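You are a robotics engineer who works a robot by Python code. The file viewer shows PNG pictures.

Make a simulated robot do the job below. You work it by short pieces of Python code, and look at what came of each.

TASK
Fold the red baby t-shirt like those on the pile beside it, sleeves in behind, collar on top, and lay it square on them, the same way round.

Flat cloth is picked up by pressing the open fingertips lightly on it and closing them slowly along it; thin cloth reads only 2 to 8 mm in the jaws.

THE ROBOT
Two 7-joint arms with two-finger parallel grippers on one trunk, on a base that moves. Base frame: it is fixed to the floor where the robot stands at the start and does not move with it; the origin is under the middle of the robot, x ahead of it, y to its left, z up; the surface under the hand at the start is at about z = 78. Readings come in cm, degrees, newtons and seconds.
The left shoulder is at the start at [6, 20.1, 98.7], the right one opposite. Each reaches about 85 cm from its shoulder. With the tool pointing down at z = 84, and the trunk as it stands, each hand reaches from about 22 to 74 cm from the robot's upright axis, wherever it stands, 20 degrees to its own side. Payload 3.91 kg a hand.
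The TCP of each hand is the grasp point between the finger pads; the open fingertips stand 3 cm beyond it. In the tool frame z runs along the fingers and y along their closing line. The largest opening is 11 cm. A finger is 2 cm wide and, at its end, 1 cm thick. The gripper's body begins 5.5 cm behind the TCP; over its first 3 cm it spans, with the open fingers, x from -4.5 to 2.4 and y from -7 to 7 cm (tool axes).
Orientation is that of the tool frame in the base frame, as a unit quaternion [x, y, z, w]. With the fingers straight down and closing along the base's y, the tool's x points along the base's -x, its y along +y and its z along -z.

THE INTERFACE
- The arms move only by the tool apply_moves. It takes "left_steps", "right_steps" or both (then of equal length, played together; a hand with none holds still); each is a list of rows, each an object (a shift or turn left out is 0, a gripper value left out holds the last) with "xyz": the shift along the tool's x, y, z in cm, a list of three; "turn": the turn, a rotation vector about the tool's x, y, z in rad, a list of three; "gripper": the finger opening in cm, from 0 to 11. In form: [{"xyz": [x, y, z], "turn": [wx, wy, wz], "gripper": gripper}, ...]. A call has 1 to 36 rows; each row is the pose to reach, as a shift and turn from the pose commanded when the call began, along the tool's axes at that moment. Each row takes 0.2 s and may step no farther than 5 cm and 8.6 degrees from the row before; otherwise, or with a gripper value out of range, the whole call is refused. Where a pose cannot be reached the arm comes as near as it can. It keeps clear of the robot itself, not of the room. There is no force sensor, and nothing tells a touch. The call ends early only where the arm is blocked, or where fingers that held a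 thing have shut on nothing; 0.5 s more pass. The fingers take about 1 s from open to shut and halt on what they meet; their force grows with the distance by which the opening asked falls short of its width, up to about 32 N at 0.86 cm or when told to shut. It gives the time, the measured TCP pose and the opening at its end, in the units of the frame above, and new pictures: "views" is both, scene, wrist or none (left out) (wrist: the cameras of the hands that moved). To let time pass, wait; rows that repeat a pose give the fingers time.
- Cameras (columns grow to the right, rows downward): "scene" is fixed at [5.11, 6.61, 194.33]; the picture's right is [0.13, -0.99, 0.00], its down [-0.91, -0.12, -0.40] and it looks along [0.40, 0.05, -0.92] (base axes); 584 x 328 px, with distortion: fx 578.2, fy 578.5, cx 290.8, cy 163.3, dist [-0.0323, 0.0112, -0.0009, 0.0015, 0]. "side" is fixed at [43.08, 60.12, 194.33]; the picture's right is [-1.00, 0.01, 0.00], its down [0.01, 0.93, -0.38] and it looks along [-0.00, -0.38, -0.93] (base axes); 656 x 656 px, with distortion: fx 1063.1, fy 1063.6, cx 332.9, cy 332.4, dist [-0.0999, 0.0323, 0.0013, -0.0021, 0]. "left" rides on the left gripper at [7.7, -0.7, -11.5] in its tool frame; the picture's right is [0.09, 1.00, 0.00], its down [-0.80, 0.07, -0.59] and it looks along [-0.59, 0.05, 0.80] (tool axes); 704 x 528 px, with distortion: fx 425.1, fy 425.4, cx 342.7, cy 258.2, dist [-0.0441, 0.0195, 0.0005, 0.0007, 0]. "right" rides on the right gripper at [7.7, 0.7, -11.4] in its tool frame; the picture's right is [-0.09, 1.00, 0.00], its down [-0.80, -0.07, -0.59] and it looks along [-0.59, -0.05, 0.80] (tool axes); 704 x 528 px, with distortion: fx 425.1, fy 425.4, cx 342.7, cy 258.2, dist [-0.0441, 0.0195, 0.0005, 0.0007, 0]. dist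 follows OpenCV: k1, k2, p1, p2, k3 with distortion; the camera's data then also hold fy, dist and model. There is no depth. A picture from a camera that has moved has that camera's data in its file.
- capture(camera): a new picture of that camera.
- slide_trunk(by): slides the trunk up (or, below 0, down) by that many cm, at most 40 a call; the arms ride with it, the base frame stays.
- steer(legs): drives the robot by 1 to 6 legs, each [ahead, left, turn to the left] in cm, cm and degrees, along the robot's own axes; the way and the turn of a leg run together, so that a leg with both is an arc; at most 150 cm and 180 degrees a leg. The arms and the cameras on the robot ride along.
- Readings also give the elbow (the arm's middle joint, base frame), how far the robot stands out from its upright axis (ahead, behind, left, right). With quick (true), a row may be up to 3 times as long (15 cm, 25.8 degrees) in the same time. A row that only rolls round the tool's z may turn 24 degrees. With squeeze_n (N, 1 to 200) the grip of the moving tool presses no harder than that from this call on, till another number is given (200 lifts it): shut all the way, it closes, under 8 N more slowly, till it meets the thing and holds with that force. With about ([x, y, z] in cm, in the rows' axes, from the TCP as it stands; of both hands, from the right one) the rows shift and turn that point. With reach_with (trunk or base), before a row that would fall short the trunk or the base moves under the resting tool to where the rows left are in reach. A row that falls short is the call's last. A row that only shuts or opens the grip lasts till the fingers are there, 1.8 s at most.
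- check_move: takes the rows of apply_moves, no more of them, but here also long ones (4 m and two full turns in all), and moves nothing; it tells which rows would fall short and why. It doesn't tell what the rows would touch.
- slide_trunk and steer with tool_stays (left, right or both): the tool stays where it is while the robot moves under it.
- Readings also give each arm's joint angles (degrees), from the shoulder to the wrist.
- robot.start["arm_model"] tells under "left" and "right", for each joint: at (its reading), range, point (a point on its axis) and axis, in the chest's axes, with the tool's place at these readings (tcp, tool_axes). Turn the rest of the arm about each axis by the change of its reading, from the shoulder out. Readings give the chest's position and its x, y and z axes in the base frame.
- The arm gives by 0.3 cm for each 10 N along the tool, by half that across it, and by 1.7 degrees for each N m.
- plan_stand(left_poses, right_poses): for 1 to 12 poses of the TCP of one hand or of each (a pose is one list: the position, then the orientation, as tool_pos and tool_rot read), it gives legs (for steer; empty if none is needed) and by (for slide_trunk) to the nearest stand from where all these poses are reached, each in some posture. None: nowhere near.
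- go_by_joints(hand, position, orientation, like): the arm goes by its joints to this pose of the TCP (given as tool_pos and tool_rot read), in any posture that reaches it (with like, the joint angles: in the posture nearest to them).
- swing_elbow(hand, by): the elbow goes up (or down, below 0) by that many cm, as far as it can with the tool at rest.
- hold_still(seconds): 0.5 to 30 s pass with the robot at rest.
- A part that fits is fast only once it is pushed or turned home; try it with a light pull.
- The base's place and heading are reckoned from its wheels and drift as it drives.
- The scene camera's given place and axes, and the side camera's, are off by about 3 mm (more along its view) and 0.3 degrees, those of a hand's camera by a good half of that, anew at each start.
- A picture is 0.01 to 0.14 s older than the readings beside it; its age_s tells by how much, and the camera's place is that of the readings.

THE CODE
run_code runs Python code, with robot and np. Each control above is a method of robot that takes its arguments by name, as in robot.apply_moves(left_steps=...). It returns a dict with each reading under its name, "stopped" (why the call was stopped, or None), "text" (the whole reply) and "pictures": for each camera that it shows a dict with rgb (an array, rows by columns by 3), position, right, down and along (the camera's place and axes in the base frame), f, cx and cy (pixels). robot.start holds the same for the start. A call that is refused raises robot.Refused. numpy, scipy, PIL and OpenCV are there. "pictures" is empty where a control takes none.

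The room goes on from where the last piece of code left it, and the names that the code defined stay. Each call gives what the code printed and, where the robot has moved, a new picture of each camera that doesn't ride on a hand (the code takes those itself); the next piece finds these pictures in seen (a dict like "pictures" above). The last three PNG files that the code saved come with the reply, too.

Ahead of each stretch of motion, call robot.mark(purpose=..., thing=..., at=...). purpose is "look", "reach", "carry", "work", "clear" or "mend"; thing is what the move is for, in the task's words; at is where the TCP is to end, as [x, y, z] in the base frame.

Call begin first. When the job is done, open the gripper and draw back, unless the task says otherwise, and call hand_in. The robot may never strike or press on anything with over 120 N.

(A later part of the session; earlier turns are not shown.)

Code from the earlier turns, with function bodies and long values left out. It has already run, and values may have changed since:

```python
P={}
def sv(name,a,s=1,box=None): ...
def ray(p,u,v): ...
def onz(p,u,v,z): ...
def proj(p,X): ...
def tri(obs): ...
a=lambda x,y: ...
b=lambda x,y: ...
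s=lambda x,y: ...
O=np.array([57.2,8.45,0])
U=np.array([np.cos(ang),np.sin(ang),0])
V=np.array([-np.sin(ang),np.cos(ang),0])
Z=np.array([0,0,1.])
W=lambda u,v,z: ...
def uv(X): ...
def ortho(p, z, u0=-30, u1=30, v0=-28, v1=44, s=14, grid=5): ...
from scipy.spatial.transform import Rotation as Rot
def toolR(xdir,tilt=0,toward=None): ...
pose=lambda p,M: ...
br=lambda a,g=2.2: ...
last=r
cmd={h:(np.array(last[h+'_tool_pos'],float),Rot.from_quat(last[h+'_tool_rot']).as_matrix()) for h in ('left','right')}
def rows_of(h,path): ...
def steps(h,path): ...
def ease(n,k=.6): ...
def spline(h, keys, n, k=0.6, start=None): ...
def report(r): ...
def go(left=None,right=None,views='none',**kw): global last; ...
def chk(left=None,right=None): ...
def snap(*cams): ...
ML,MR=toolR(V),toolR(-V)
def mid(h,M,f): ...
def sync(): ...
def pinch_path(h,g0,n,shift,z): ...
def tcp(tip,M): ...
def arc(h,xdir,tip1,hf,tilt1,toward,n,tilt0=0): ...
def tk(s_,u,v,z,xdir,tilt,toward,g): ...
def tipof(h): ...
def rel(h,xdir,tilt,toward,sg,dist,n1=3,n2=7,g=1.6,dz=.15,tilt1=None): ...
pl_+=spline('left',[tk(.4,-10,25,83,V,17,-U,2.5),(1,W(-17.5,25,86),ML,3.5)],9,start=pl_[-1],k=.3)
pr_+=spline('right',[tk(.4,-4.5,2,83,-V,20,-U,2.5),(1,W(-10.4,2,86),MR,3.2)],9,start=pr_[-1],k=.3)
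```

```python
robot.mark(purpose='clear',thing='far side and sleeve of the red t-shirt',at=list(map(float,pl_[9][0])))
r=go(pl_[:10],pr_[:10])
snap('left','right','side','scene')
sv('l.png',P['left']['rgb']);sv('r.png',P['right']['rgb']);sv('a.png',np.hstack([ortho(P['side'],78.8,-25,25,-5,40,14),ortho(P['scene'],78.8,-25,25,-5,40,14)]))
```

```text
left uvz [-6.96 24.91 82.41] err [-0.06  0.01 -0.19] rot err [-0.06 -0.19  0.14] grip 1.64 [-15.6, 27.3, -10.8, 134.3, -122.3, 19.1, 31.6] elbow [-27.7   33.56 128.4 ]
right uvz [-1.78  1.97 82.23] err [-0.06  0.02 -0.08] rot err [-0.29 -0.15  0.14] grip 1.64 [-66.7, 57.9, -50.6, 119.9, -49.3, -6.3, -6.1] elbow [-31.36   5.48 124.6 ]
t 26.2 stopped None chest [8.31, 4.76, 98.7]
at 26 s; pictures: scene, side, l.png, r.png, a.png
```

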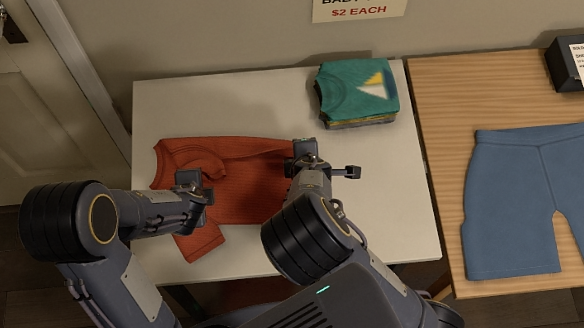

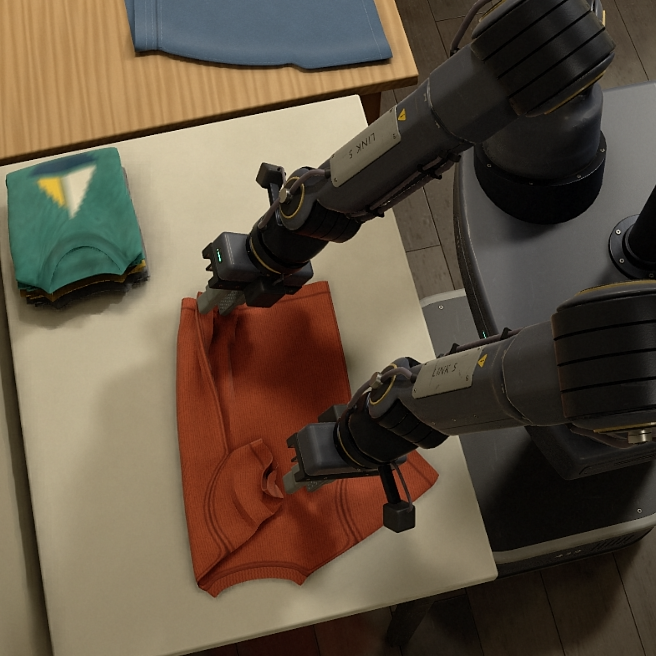

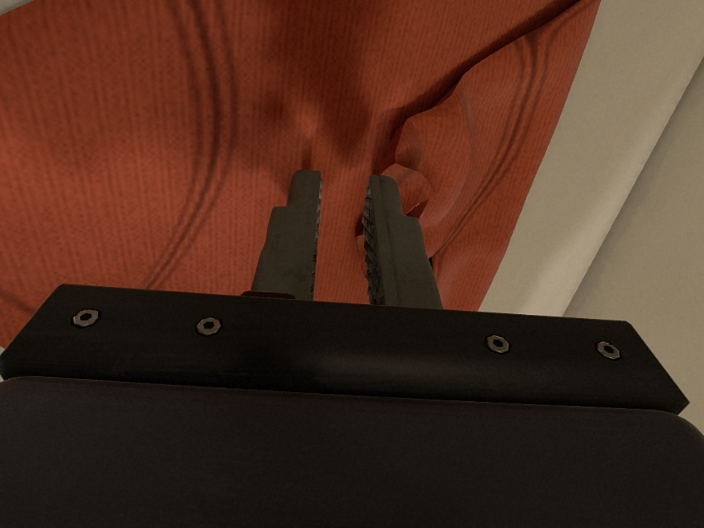

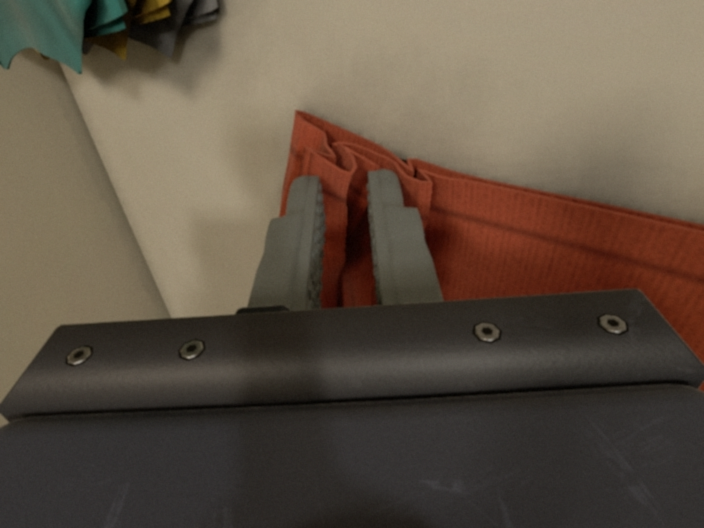

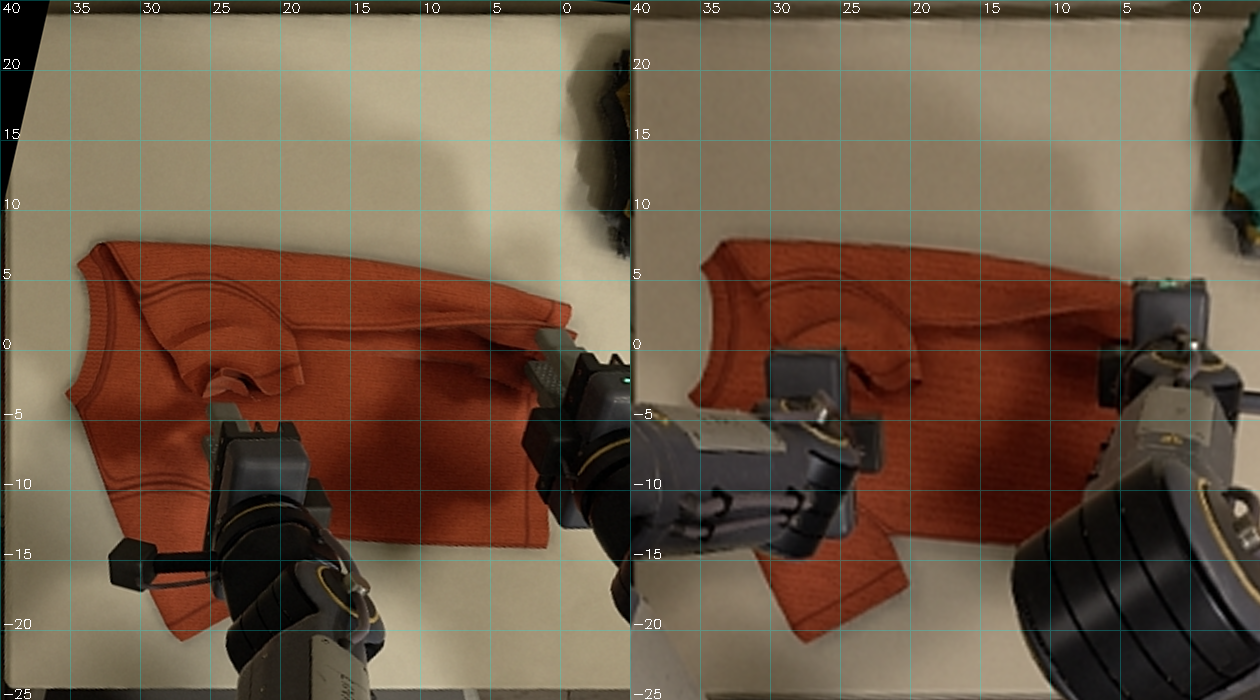

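```python
sv('a.png',br(P['side']['rgb'],1.3),5,(160,260,350,450));sv('b.png',br(P['side']['rgb'],1.3),5,(170,420,340,610));sv('c.png',br(P['right']['rgb'],1.5),4,(260,90,500,320))
print(last['text'])
```

```text
t: 26.2
left_tool_pos: [44.93, 31.22, 82.41]
left_tool_rot: [0.602, 0.755, 0.203, 0.163]
left_grip_width: 1.64
left_joint angles: [-15.6, 27.3, -10.8, 134.3, -122.3, 19.1, 31.6]
left_elbow: [22.8, 35.1, 128.4]
right_tool_pos: [55.03, 9.98, 82.23]
right_tool_rot: [0.746, -0.594, 0.19, -0.234]
right_grip_width: 1.64
right_joint angles: [-66.7, 57.9, -50.6, 119.9, -49.3, -6.3, -6.1]
right_elbow: [25.4, 6.9, 124.6]
left joints allow a turn about the tool's z of: [250.0, -160.0]
right joints allow a turn about the tool's z of: [320.0, -160.0]
trunk travel left (down, up): [-43.1, 15.9]
robot x, y, heading: [8.12, 4.64, 12.6]
stands out: [50.0, 29.0, 33.0, 29.0]
chest position: [8.31, 4.76, 98.7]
chest axes: [[0.9758, 0.2186, -0.0016], [-0.2186, 0.9758, -0.0007], [0.0014, 0.0011, 1.0]]
at 26 s; pictures: a.png, b.png, c.png
```

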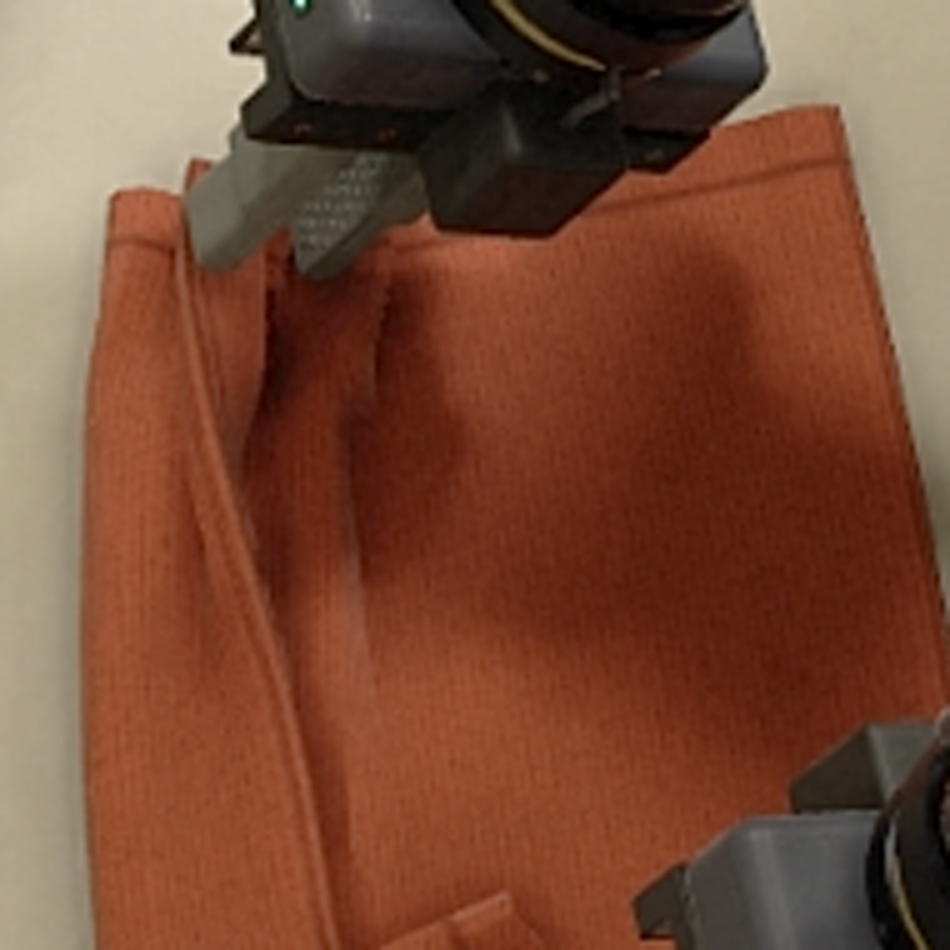

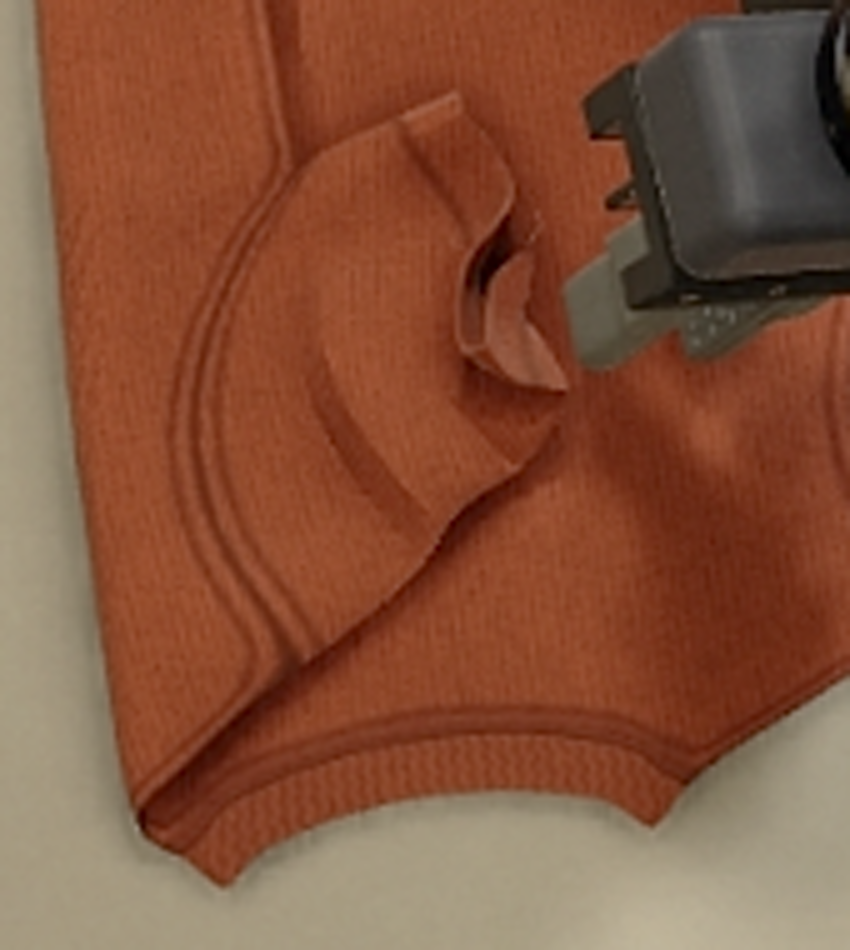

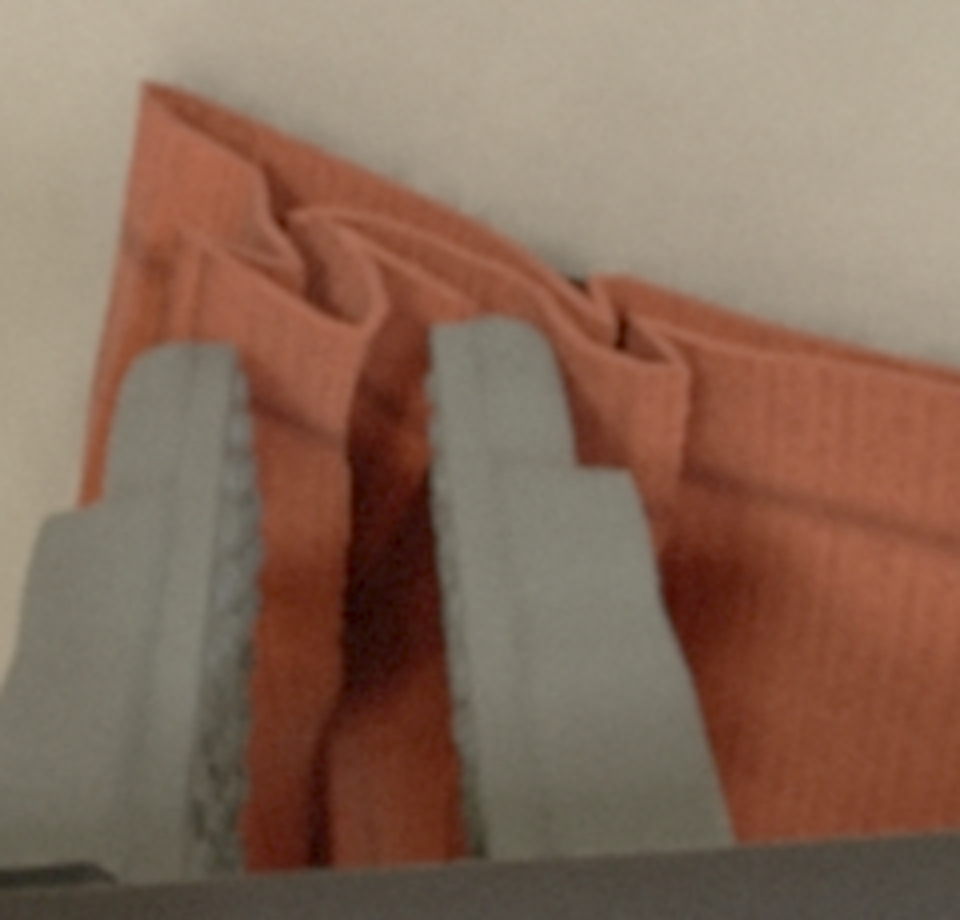

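```python
Rr,Dd=P['right'],P['side']
cc=lambda x,y:(Rr,260+(x+.5)/4-.5,90+(y+.5)/4-.5)
dd=lambda x,y:(Dd,160+(x+.5)/5-.5,260+(y+.5)/5-.5)
for n,o in dict(corner=[cc(148,83),dd(115,188)],seam=[cc(185,230),dd(190,160)]).items():
    X,e=tri(o);print(n,uv(X),e)
def onv(p,x,y,v):
    o,d=ray(p,x,y);return uv(o+d*(v-(o-O)@V)/(d@V))
for q in [(148,83),(260,175),(295,275),(185,230),(365,325),(385,295),(295,213),(470,305),(540,285),(610,360),(685,372),(630,320),(590,280),(900,360)]:
    print(q,onv(*cc(*q),-.6),onv(*cc(*q),0))
print(tipof('right'),tipof('left'))
```

```text
corner [ 2.96 -0.86 78.57] [0.18, 0.18]
seam [ 1.02 -0.3  80.45] [0.17, 0.17]
(148, 83) [ 3.16 -0.6  78.16] [ 4.54  0.   76.65]
(260, 175) [ 0.39 -0.6  79.88] [ 1.46  0.   78.58]
(295, 275) [-1.21 -0.6  81.55] [-0.33  0.   80.44]
(185, 230) [ 0.2  -0.6  81.17] [ 1.25  0.   80.01]
(365, 325) [-2.23 -0.6  82.07] [-1.46 -0.   81.02]
(385, 295) [-2.07 -0.6  81.57] [-1.28  0.   80.46]
(295, 213) [-0.44 -0.6  80.5 ] [ 0.53  0.   79.26]
(470, 305) [-2.74 -0.6  81.46] [-2.03  0.   80.33]
(540, 285) [-3.03 -0.6  80.93] [-2.36  0.   79.75]
(610, 360) [-4.07 -0.6  81.82] [-3.52  0.   80.73]
(685, 372) [-4.6  -0.6  81.76] [-4.11 -0.   80.67]
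(630, 320) [-3.91 -0.6  81.19] [-3.33  0.   80.04]
(590, 280) [-3.33 -0.6  80.7 ] [-2.68  0.   79.49]
(900, 360) [-5.79 -0.6  80.99] [-5.43  0.   79.81]
[-0.    1.95 79.85] [-5.4 24.9 80. ]
at 26 s; pictures: none, as the robot has not moved
```

```python
def anchor(u,v,z,xdir,tilt,side,g):
    # the finger on 'side' stands at (u,v,z); the body leans to that side
    M=toolR(xdir,tilt,side);c=np.cos(np.radians(tilt))*side-np.sin(np.radians(tilt))*Z
    return (tcp(W(u,v,z)-(g/2+.4)*c,M),M,g)
kl=anchor(1.3,24,78.45,V,12,U,0);kr=anchor(3.2,1.9,78.45,-V,12,U,0)
pl_=spline('left',[tk(.3,-4.6,24.8,82.3,V,20,-U,1.2),(.75,kl[0]+3.2*Z,toolR(V,8,U),0),(1,*kl)],13,k=.5)
pr_=spline('right',[tk(.3,.3,1.95,82.3,-V,22,-U,1.2),(.75,kr[0]+3.2*Z,toolR(-V,8,U),0),(1,*kr)],13,k=.5)
kr2=anchor(7.4,2.3,78.45,-V,12,U,0)
pr_+=spline('right',[(1,*kr2)],7,start=pr_[-1],k=.8);pl_+=[pl_[-1]]*7
def qg(path,g0):
    # keep each change of the opening at 0.3 cm or more
    out=[];g=g0;end=path[-1][2]
    for p,M,x in path:
        if (abs(x-g)>=.35 and (abs(x-end)>=.35)) or x==end: g=x
        out.append((p,M,g))
    return out
pl_=qg(pl_,1.6);pr_=qg(pr_,1.6)
print([round(x[2],2) for x in pr_])
chk(pl_,pr_)
robot.mark(purpose='mend',thing='rucked hem of the red t-shirt',at=list(map(float,pr_[-1][0])))
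r=go(pl_,pr_)
def look(z=78.8):
    snap('left','right','side','scene')
    sv('l.png',br(P['left']['rgb'],1.3)[:340]);sv('r.png',br(P['right']['rgb'],1.3)[:340]);sv('a.png',np.hstack([ortho(P['side'],z,-25,25,-5,40,14),ortho(P['scene'],z,-25,25,-5,40,14)]))
look()
```

```text
[1.6, 1.6, 1.6, 1.6, 1.06, 1.06, 0.54, 0.54, 0.54, 0.0, 0.0, 0.0, 0.0, 0.0, 0.0, 0.0, 0.0, 0.0, 0.0, 0.0]
L steps (np.float64(2.19), np.float64(6.14))
R steps (np.float64(1.29), np.float64(6.58))
every row is in reach
left uvz [ 1.47 24.03 81.48] err [-0.06  0.03  0.01] rot err [-0.05 -0.16 -0.12] grip 0.0 [-1.4, 48.1, 5.1, 84.1, -24.6, 64.6, -68.7] elbow [-17.48  34.33 120.2 ]
right uvz [ 7.64  2.27 81.48] err [ 0.   -0.03  0.01] rot err [-0.06 -0.16 -0.28] grip 0.0 [-13.8, 64.3, 4.4, 59.2, -20.0, 75.2, -63.0] elbow [-13.11 -11.34 115.  ]
t 30.6 stopped None chest [8.4, 4.74, 98.7]
at 31 s; pictures: scene, side, l.png, r.png, a.png
```

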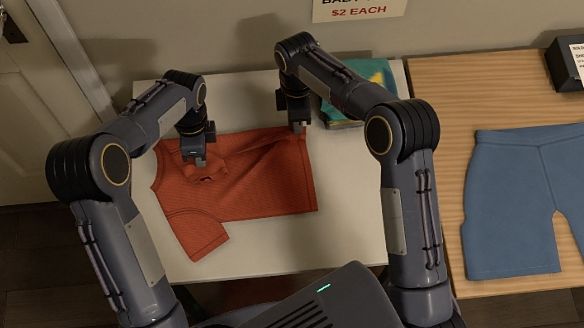

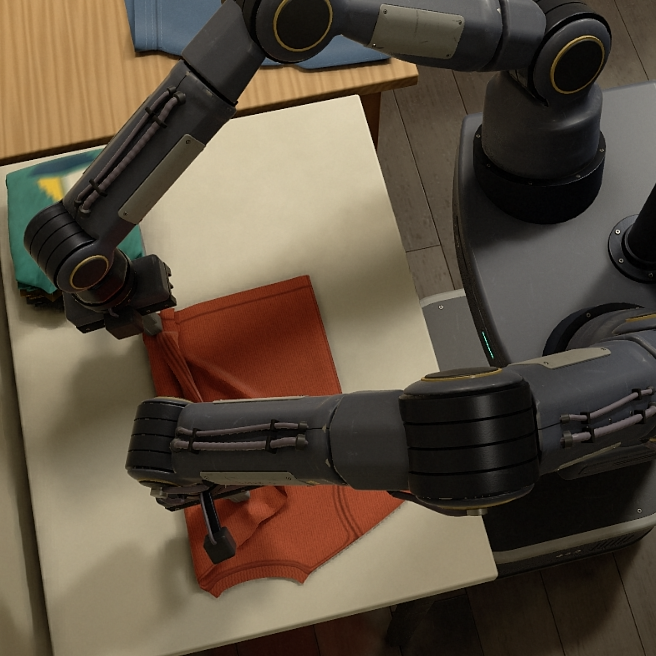

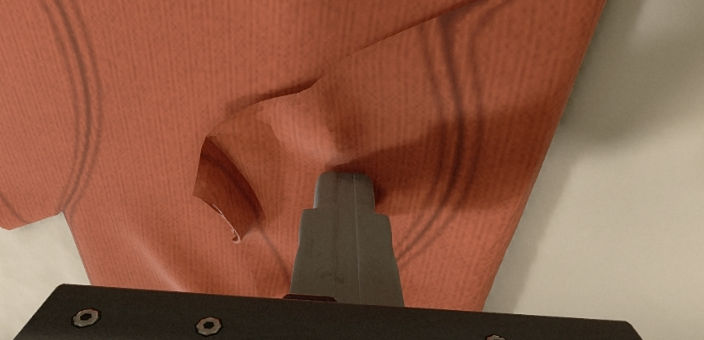

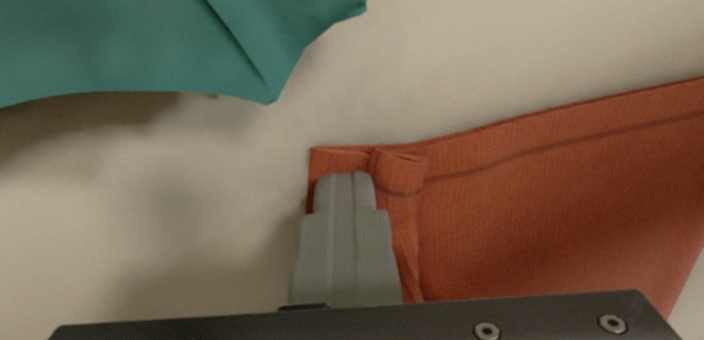

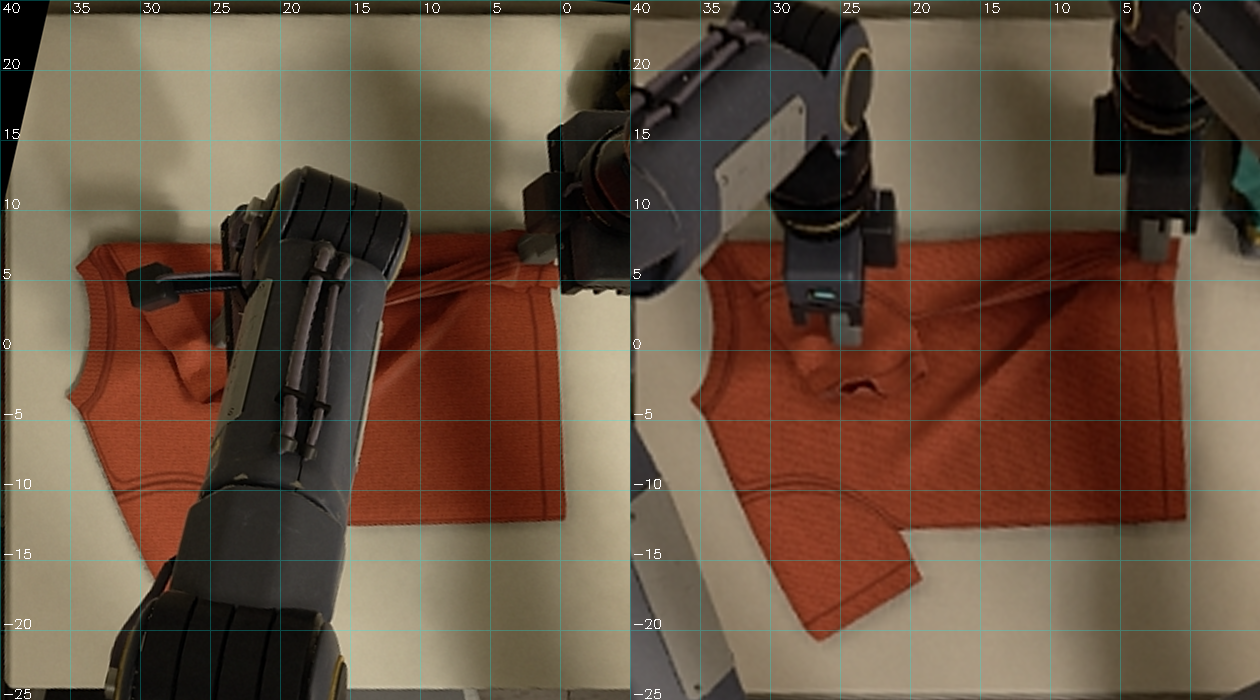

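```python
sv('c.png',br(P['right']['rgb'],1.5),5,(280,110,470,300))
gs=[.6,1.2,1.8,2.4,3.0,3.6,4.2,4.8,5.4,6.0]
# the fingers lead the arm by about a row, so the arm's shift runs one row ahead
pl_=[];pr_=[]
for i,g in enumerate([0]+gs):
    ga=([0]+gs+[gs[-1]])[i+1];f=min(1,(i+1)/6)
    a_=anchor(1.3,24,78.4,V,12,U,ga);pl_.append((a_[0],a_[1],g))
    a_=anchor(7.4-.3*f,2.3-.9*f,78.35,-V,12,U,ga);pr_.append((a_[0],a_[1],g))
robot.mark(purpose='mend',thing='curled hem edge and cuff of the red t-shirt',at=list(map(float,pr_[-1][0])))
r=go(pl_,pr_)
look()
```

```text
left uvz [-1.37 24.02 82.08] err [0.03 0.02 0.04] rot err [-0.07 -0.58 -0.03] grip 6.0 [-1.7, 43.7, 5.1, 91.6, -24.8, 61.4, -66.9] elbow [-19.31  34.85 121.9 ]
right uvz [ 4.38  1.38 82.03] err [-0.02 -0.02  0.04] rot err [-0.12 -0.25 -0.11] grip 5.96 [-13.9, 58.3, 4.3, 70.3, -20.3, 70.4, -61.1] elbow [-14.75 -12.71 117.8 ]
t 33.2 stopped None chest [8.39, 4.73, 98.7]
at 33 s; pictures: scene, side, l.png, r.png, a.png
```

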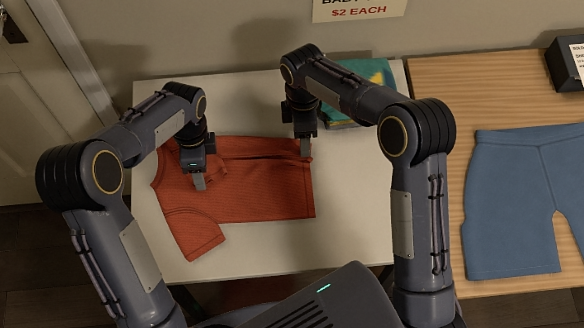

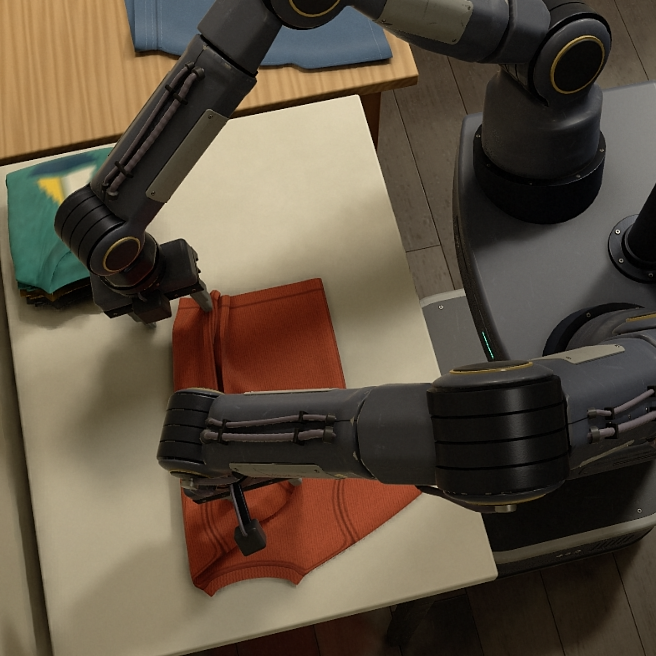

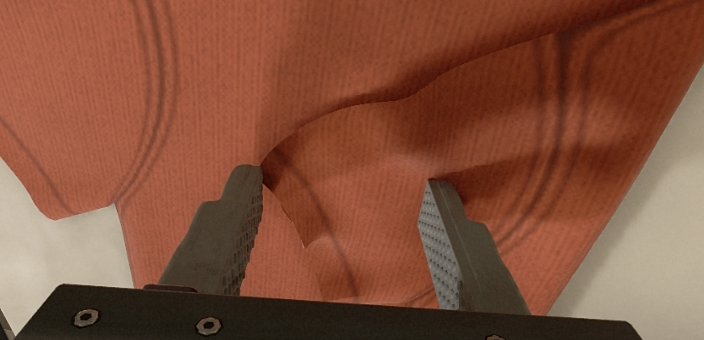

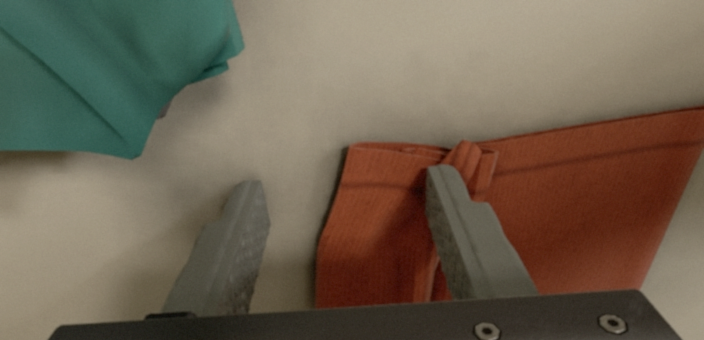

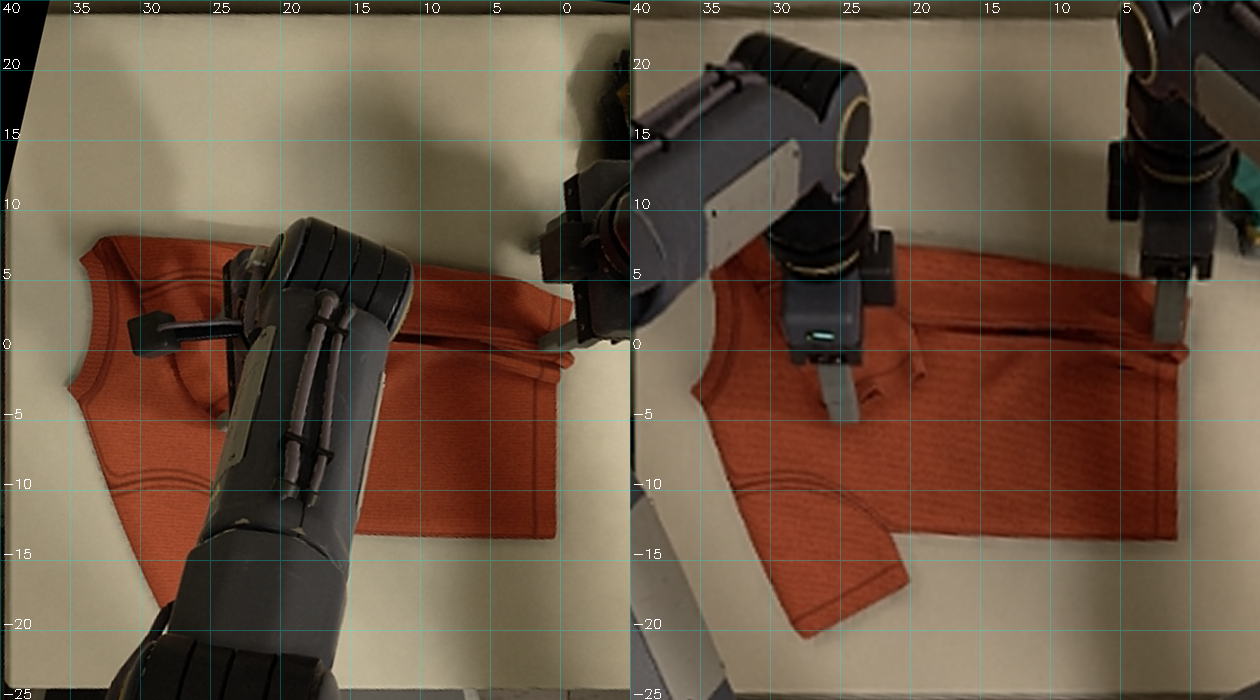

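```python
sv('c.png',br(P['right']['rgb'],1.5),5,(300,110,530,305));sv('b.png',br(P['side']['rgb'],1.3),6,(150,260,300,400));sv('a.png',br(P['scene']['rgb'],1.3),6,(140,120,330,270))
```

```text
at 33 s; pictures: c.png, b.png, a.png
```

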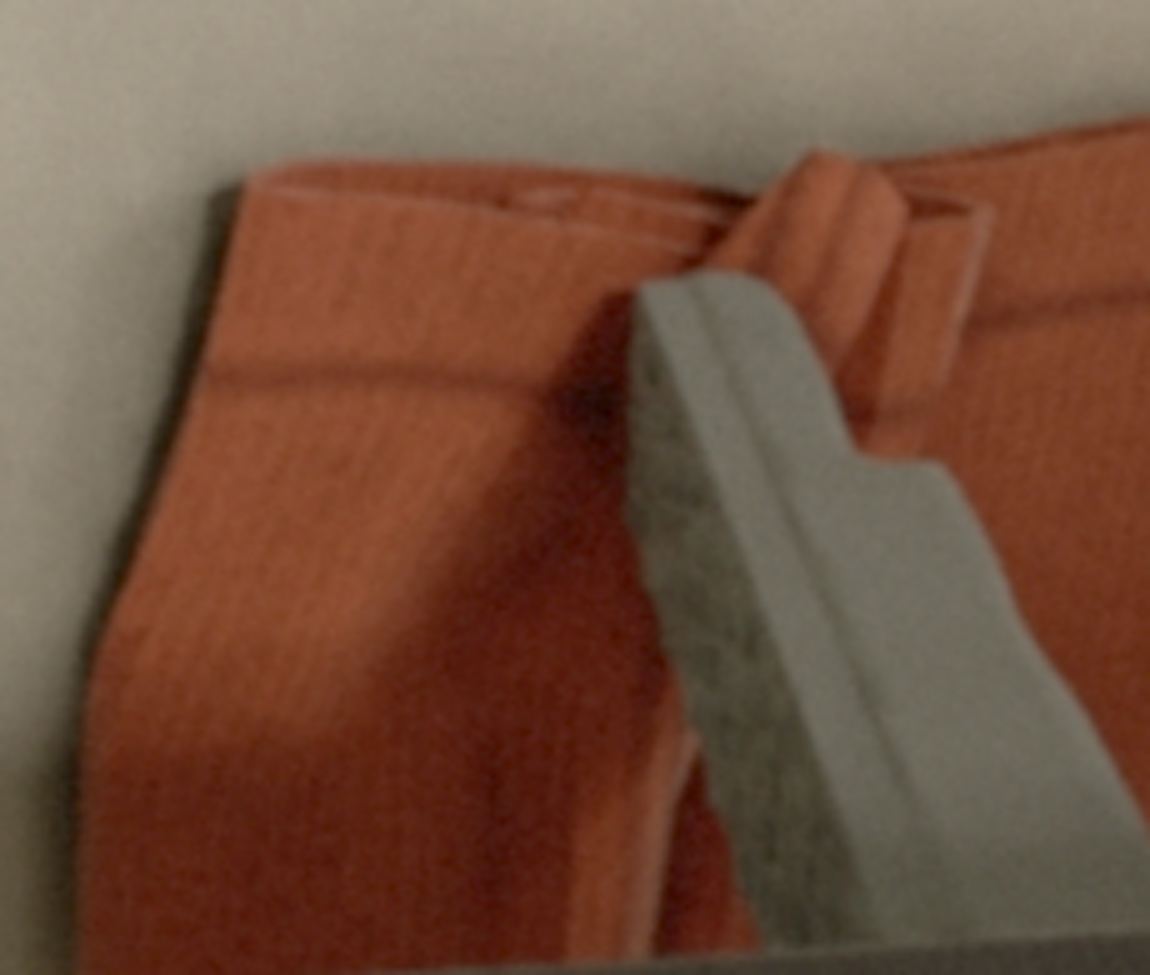

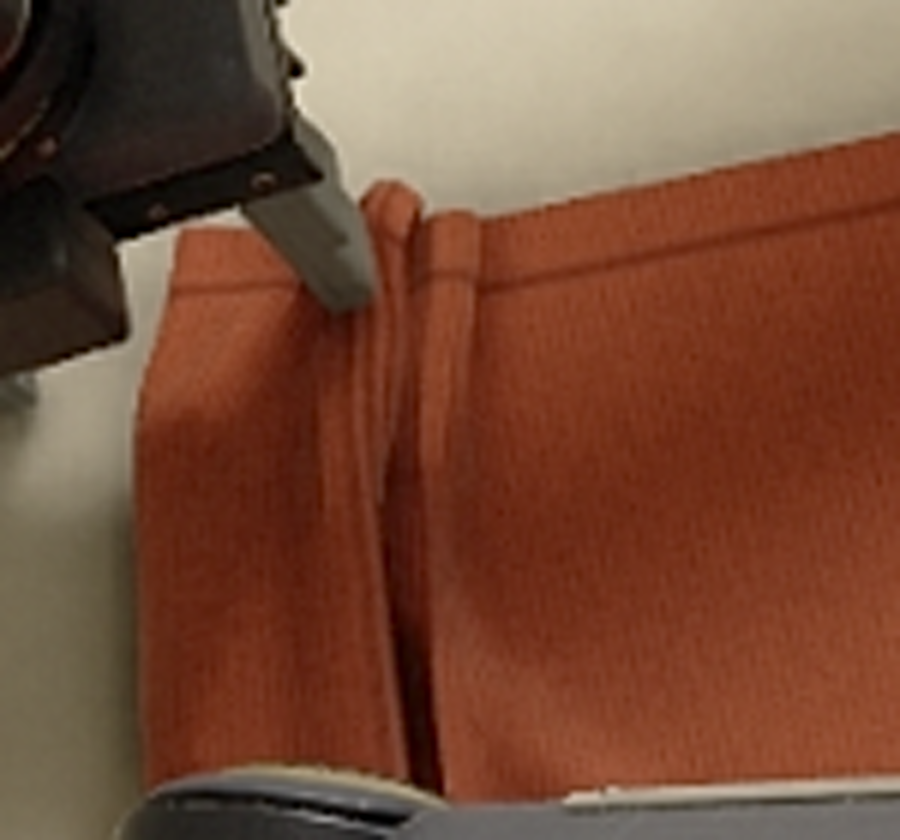

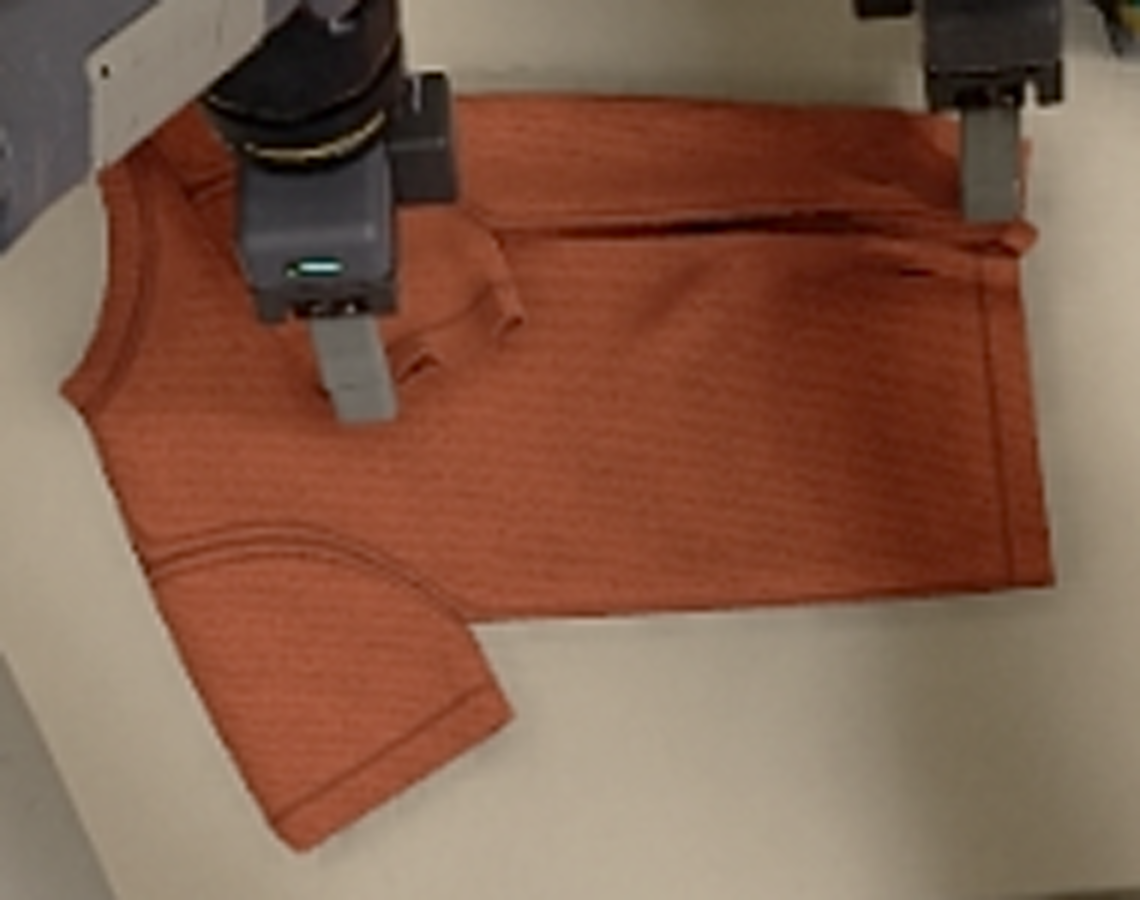

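```python
# the finger on the near side stays where it is while the other lifts and comes in
def anchor2(u,v,z,xdir,tilt,g):
    M=toolR(xdir,tilt,U);c=np.cos(np.radians(tilt))*U-np.sin(np.radians(tilt))*Z
    return (tcp(W(u,v,z)+(g/2+.4)*c,M),M,g)
p,M=cmd['right'];t=p+3*M[:,2];c=np.cos(np.radians(12))*U-np.sin(np.radians(12))*Z
A=uv(t-3.4*c);print('near finger',A)
pr_=[anchor2(A[0],A[1],A[2]+.1,-V,6,6),anchor2(A[0],A[1],A[2]+.3,-V,0,6),anchor2(A[0],A[1],A[2]+.35,-V,-4,6)]
for ga,g in [(4.8,6),(3.6,4.8),(2.4,3.6),(1.2,2.4),(0,1.2),(0,0)]:
    a_=anchor2(A[0]+.1,A[1],A[2]+.35,-V,-4,ga);pr_.append((a_[0],a_[1],g))
pr_+=spline('right',[(1,W(1.7,1.5,81.3),MR,0)],4,start=pr_[-1],k=.8)
pr_+=spline('right',[(1,W(6.0,1.75,81.3),MR,0)],8,start=pr_[-1],k=.8)
chk(None,pr_)
robot.mark(purpose='mend',thing='rucked hem of the red t-shirt',at=list(map(float,pr_[-1][0])))
r=go(None,pr_)
look()
sv('l.png',br(P['right']['rgb'],1.5),5,(280,110,510,305))
```

```text
near finger [ 0.45  1.4  79.76]
R steps (np.float64(0.77), np.float64(6.0))
every row is in reach
left uvz [-1.41 24.01 82.08] err [-0.    0.01  0.04] rot err [-0.07 -0.58 -0.03] grip 6.0 [-1.7, 43.8, 5.1, 91.5, -24.8, 61.4, -66.9] elbow [-19.21  34.83 121.9 ]
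right uvz [ 5.99  1.76 81.69] err [-0.01  0.01  0.39] rot err [-0.05 -0.25 -0.11] grip 0.0 [-16.2, 55.2, 2.1, 77.3, -25.6, 56.3, -56.6] elbow [-16.02 -12.43 119.5 ]
t 39.0 stopped None chest [8.33, 4.72, 98.7]
at 39 s; pictures: scene, side, r.png, a.png, l.png
```

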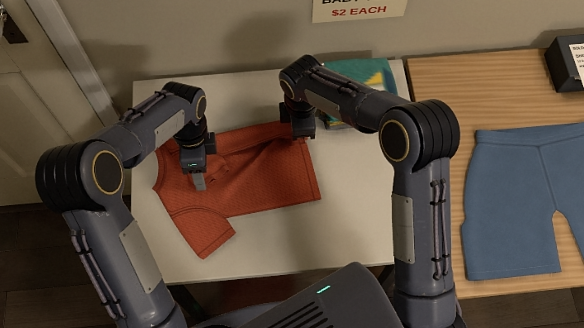

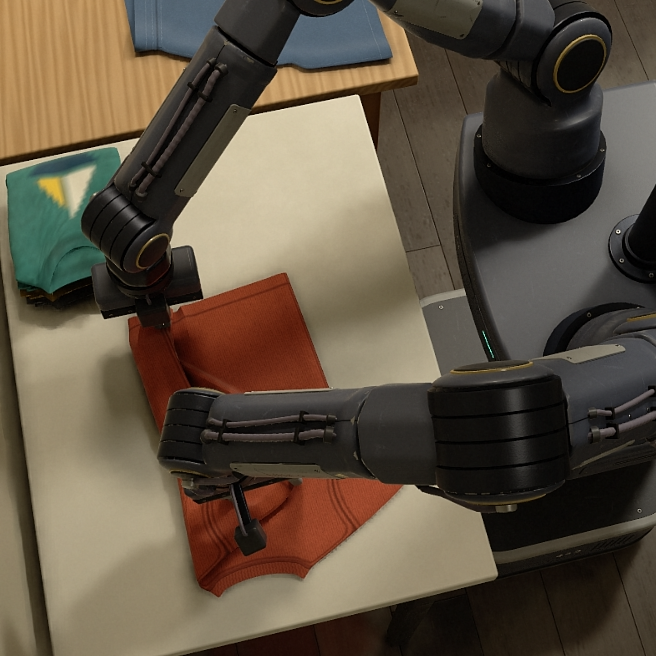

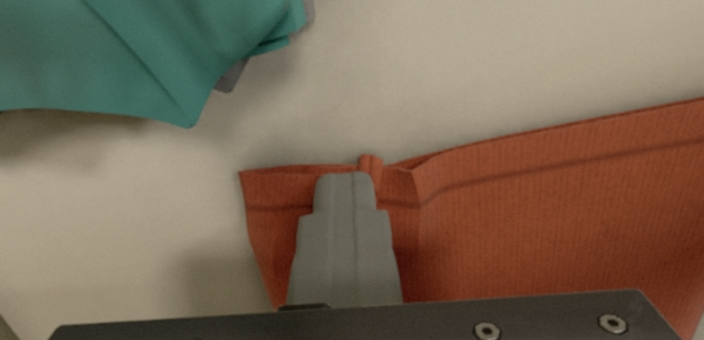

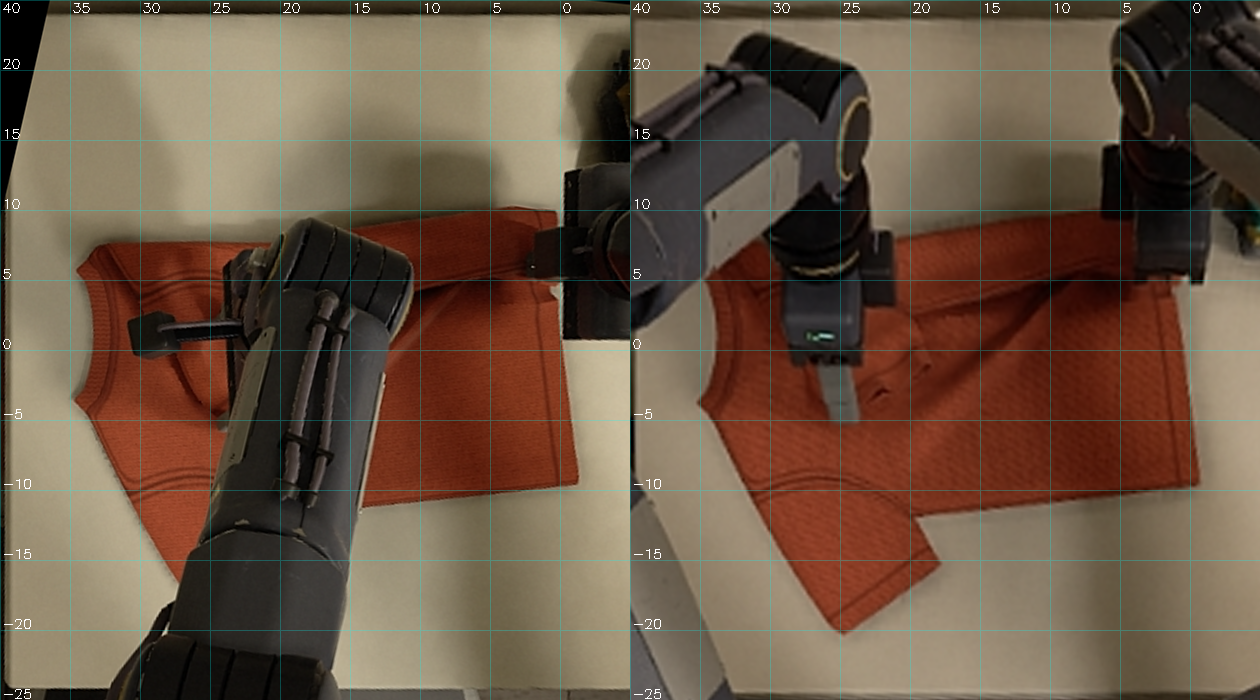

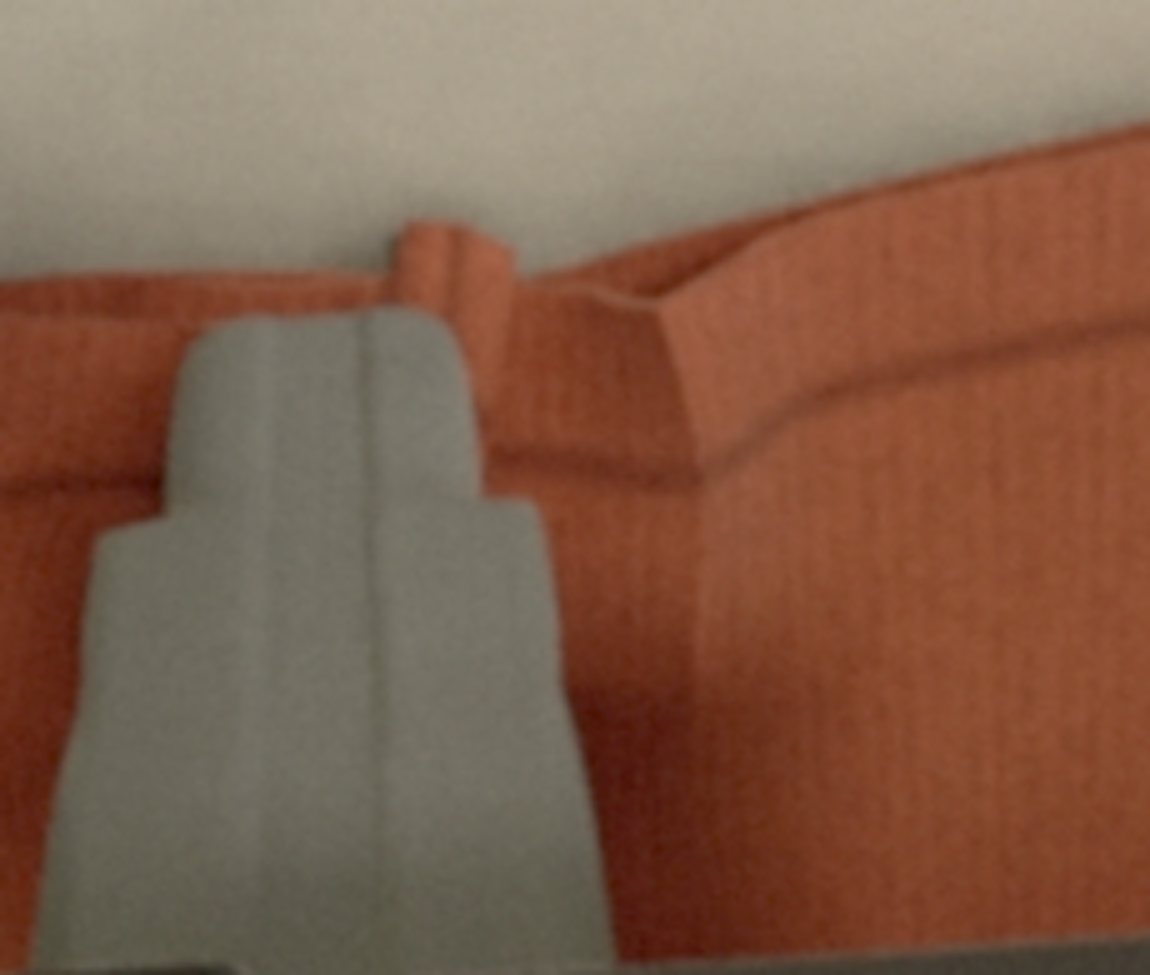

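```python
yaw=lambda d,a:Rot.from_rotvec(Z*np.radians(a)).apply(d)
V2=yaw(V,5);U2=yaw(U,5)
ML2,MR2=toolR(V2),toolR(-V2)
pL,mL=cmd['left'];pR,mR=cmd['right']
pl_=spline('left',[(.25,pL+3.5*Z,mL,6),(.65,W(-10,23.6,87.5),toolR(V,4,U),4),(1,W(-18.2,23,86),ML2,2.6)],14,k=.5)
pr_=spline('right',[(.25,pR+4*Z,mR,0),(.65,W(-2,1,87.5),MR,1.4),(1,W(-8.8,.6,86),MR2,2.6)],14,k=.5)
pl_=qg(pl_,6);pr_=qg(pr_,0)
chk(pl_,pr_)
robot.mark(purpose='reach',thing='near sleeve and hem corner of the red t-shirt',at=list(map(float,W(-18.2,23,81.2))))
r=go(pl_,pr_)
look()
```

```text
L steps (np.float64(2.6), np.float64(1.83))
R steps (np.float64(2.41), np.float64(1.19))
every row is in reach
left uvz [-18.24  22.99  85.81] err [-0.04 -0.01 -0.19] rot err [-0.16 -0.02 -0.2 ] grip 2.6 [-10.8, 15.7, 4.8, 133.5, -32.2, 41.0, -43.3] elbow [-33.64  36.75 129.9 ]
right uvz [-8.78  0.6  85.96] err [ 0.02 -0.   -0.04] rot err [-0.04 -0.25 -0.2 ] grip 2.6 [-22.1, 34.1, 3.5, 110.4, -27.9, 47.8, -48.7] elbow [-25.14 -16.02 127.5 ]
t 42.9 stopped None chest [8.31, 4.71, 98.69]
at 43 s; pictures: scene, side, l.png, r.png, a.png
```

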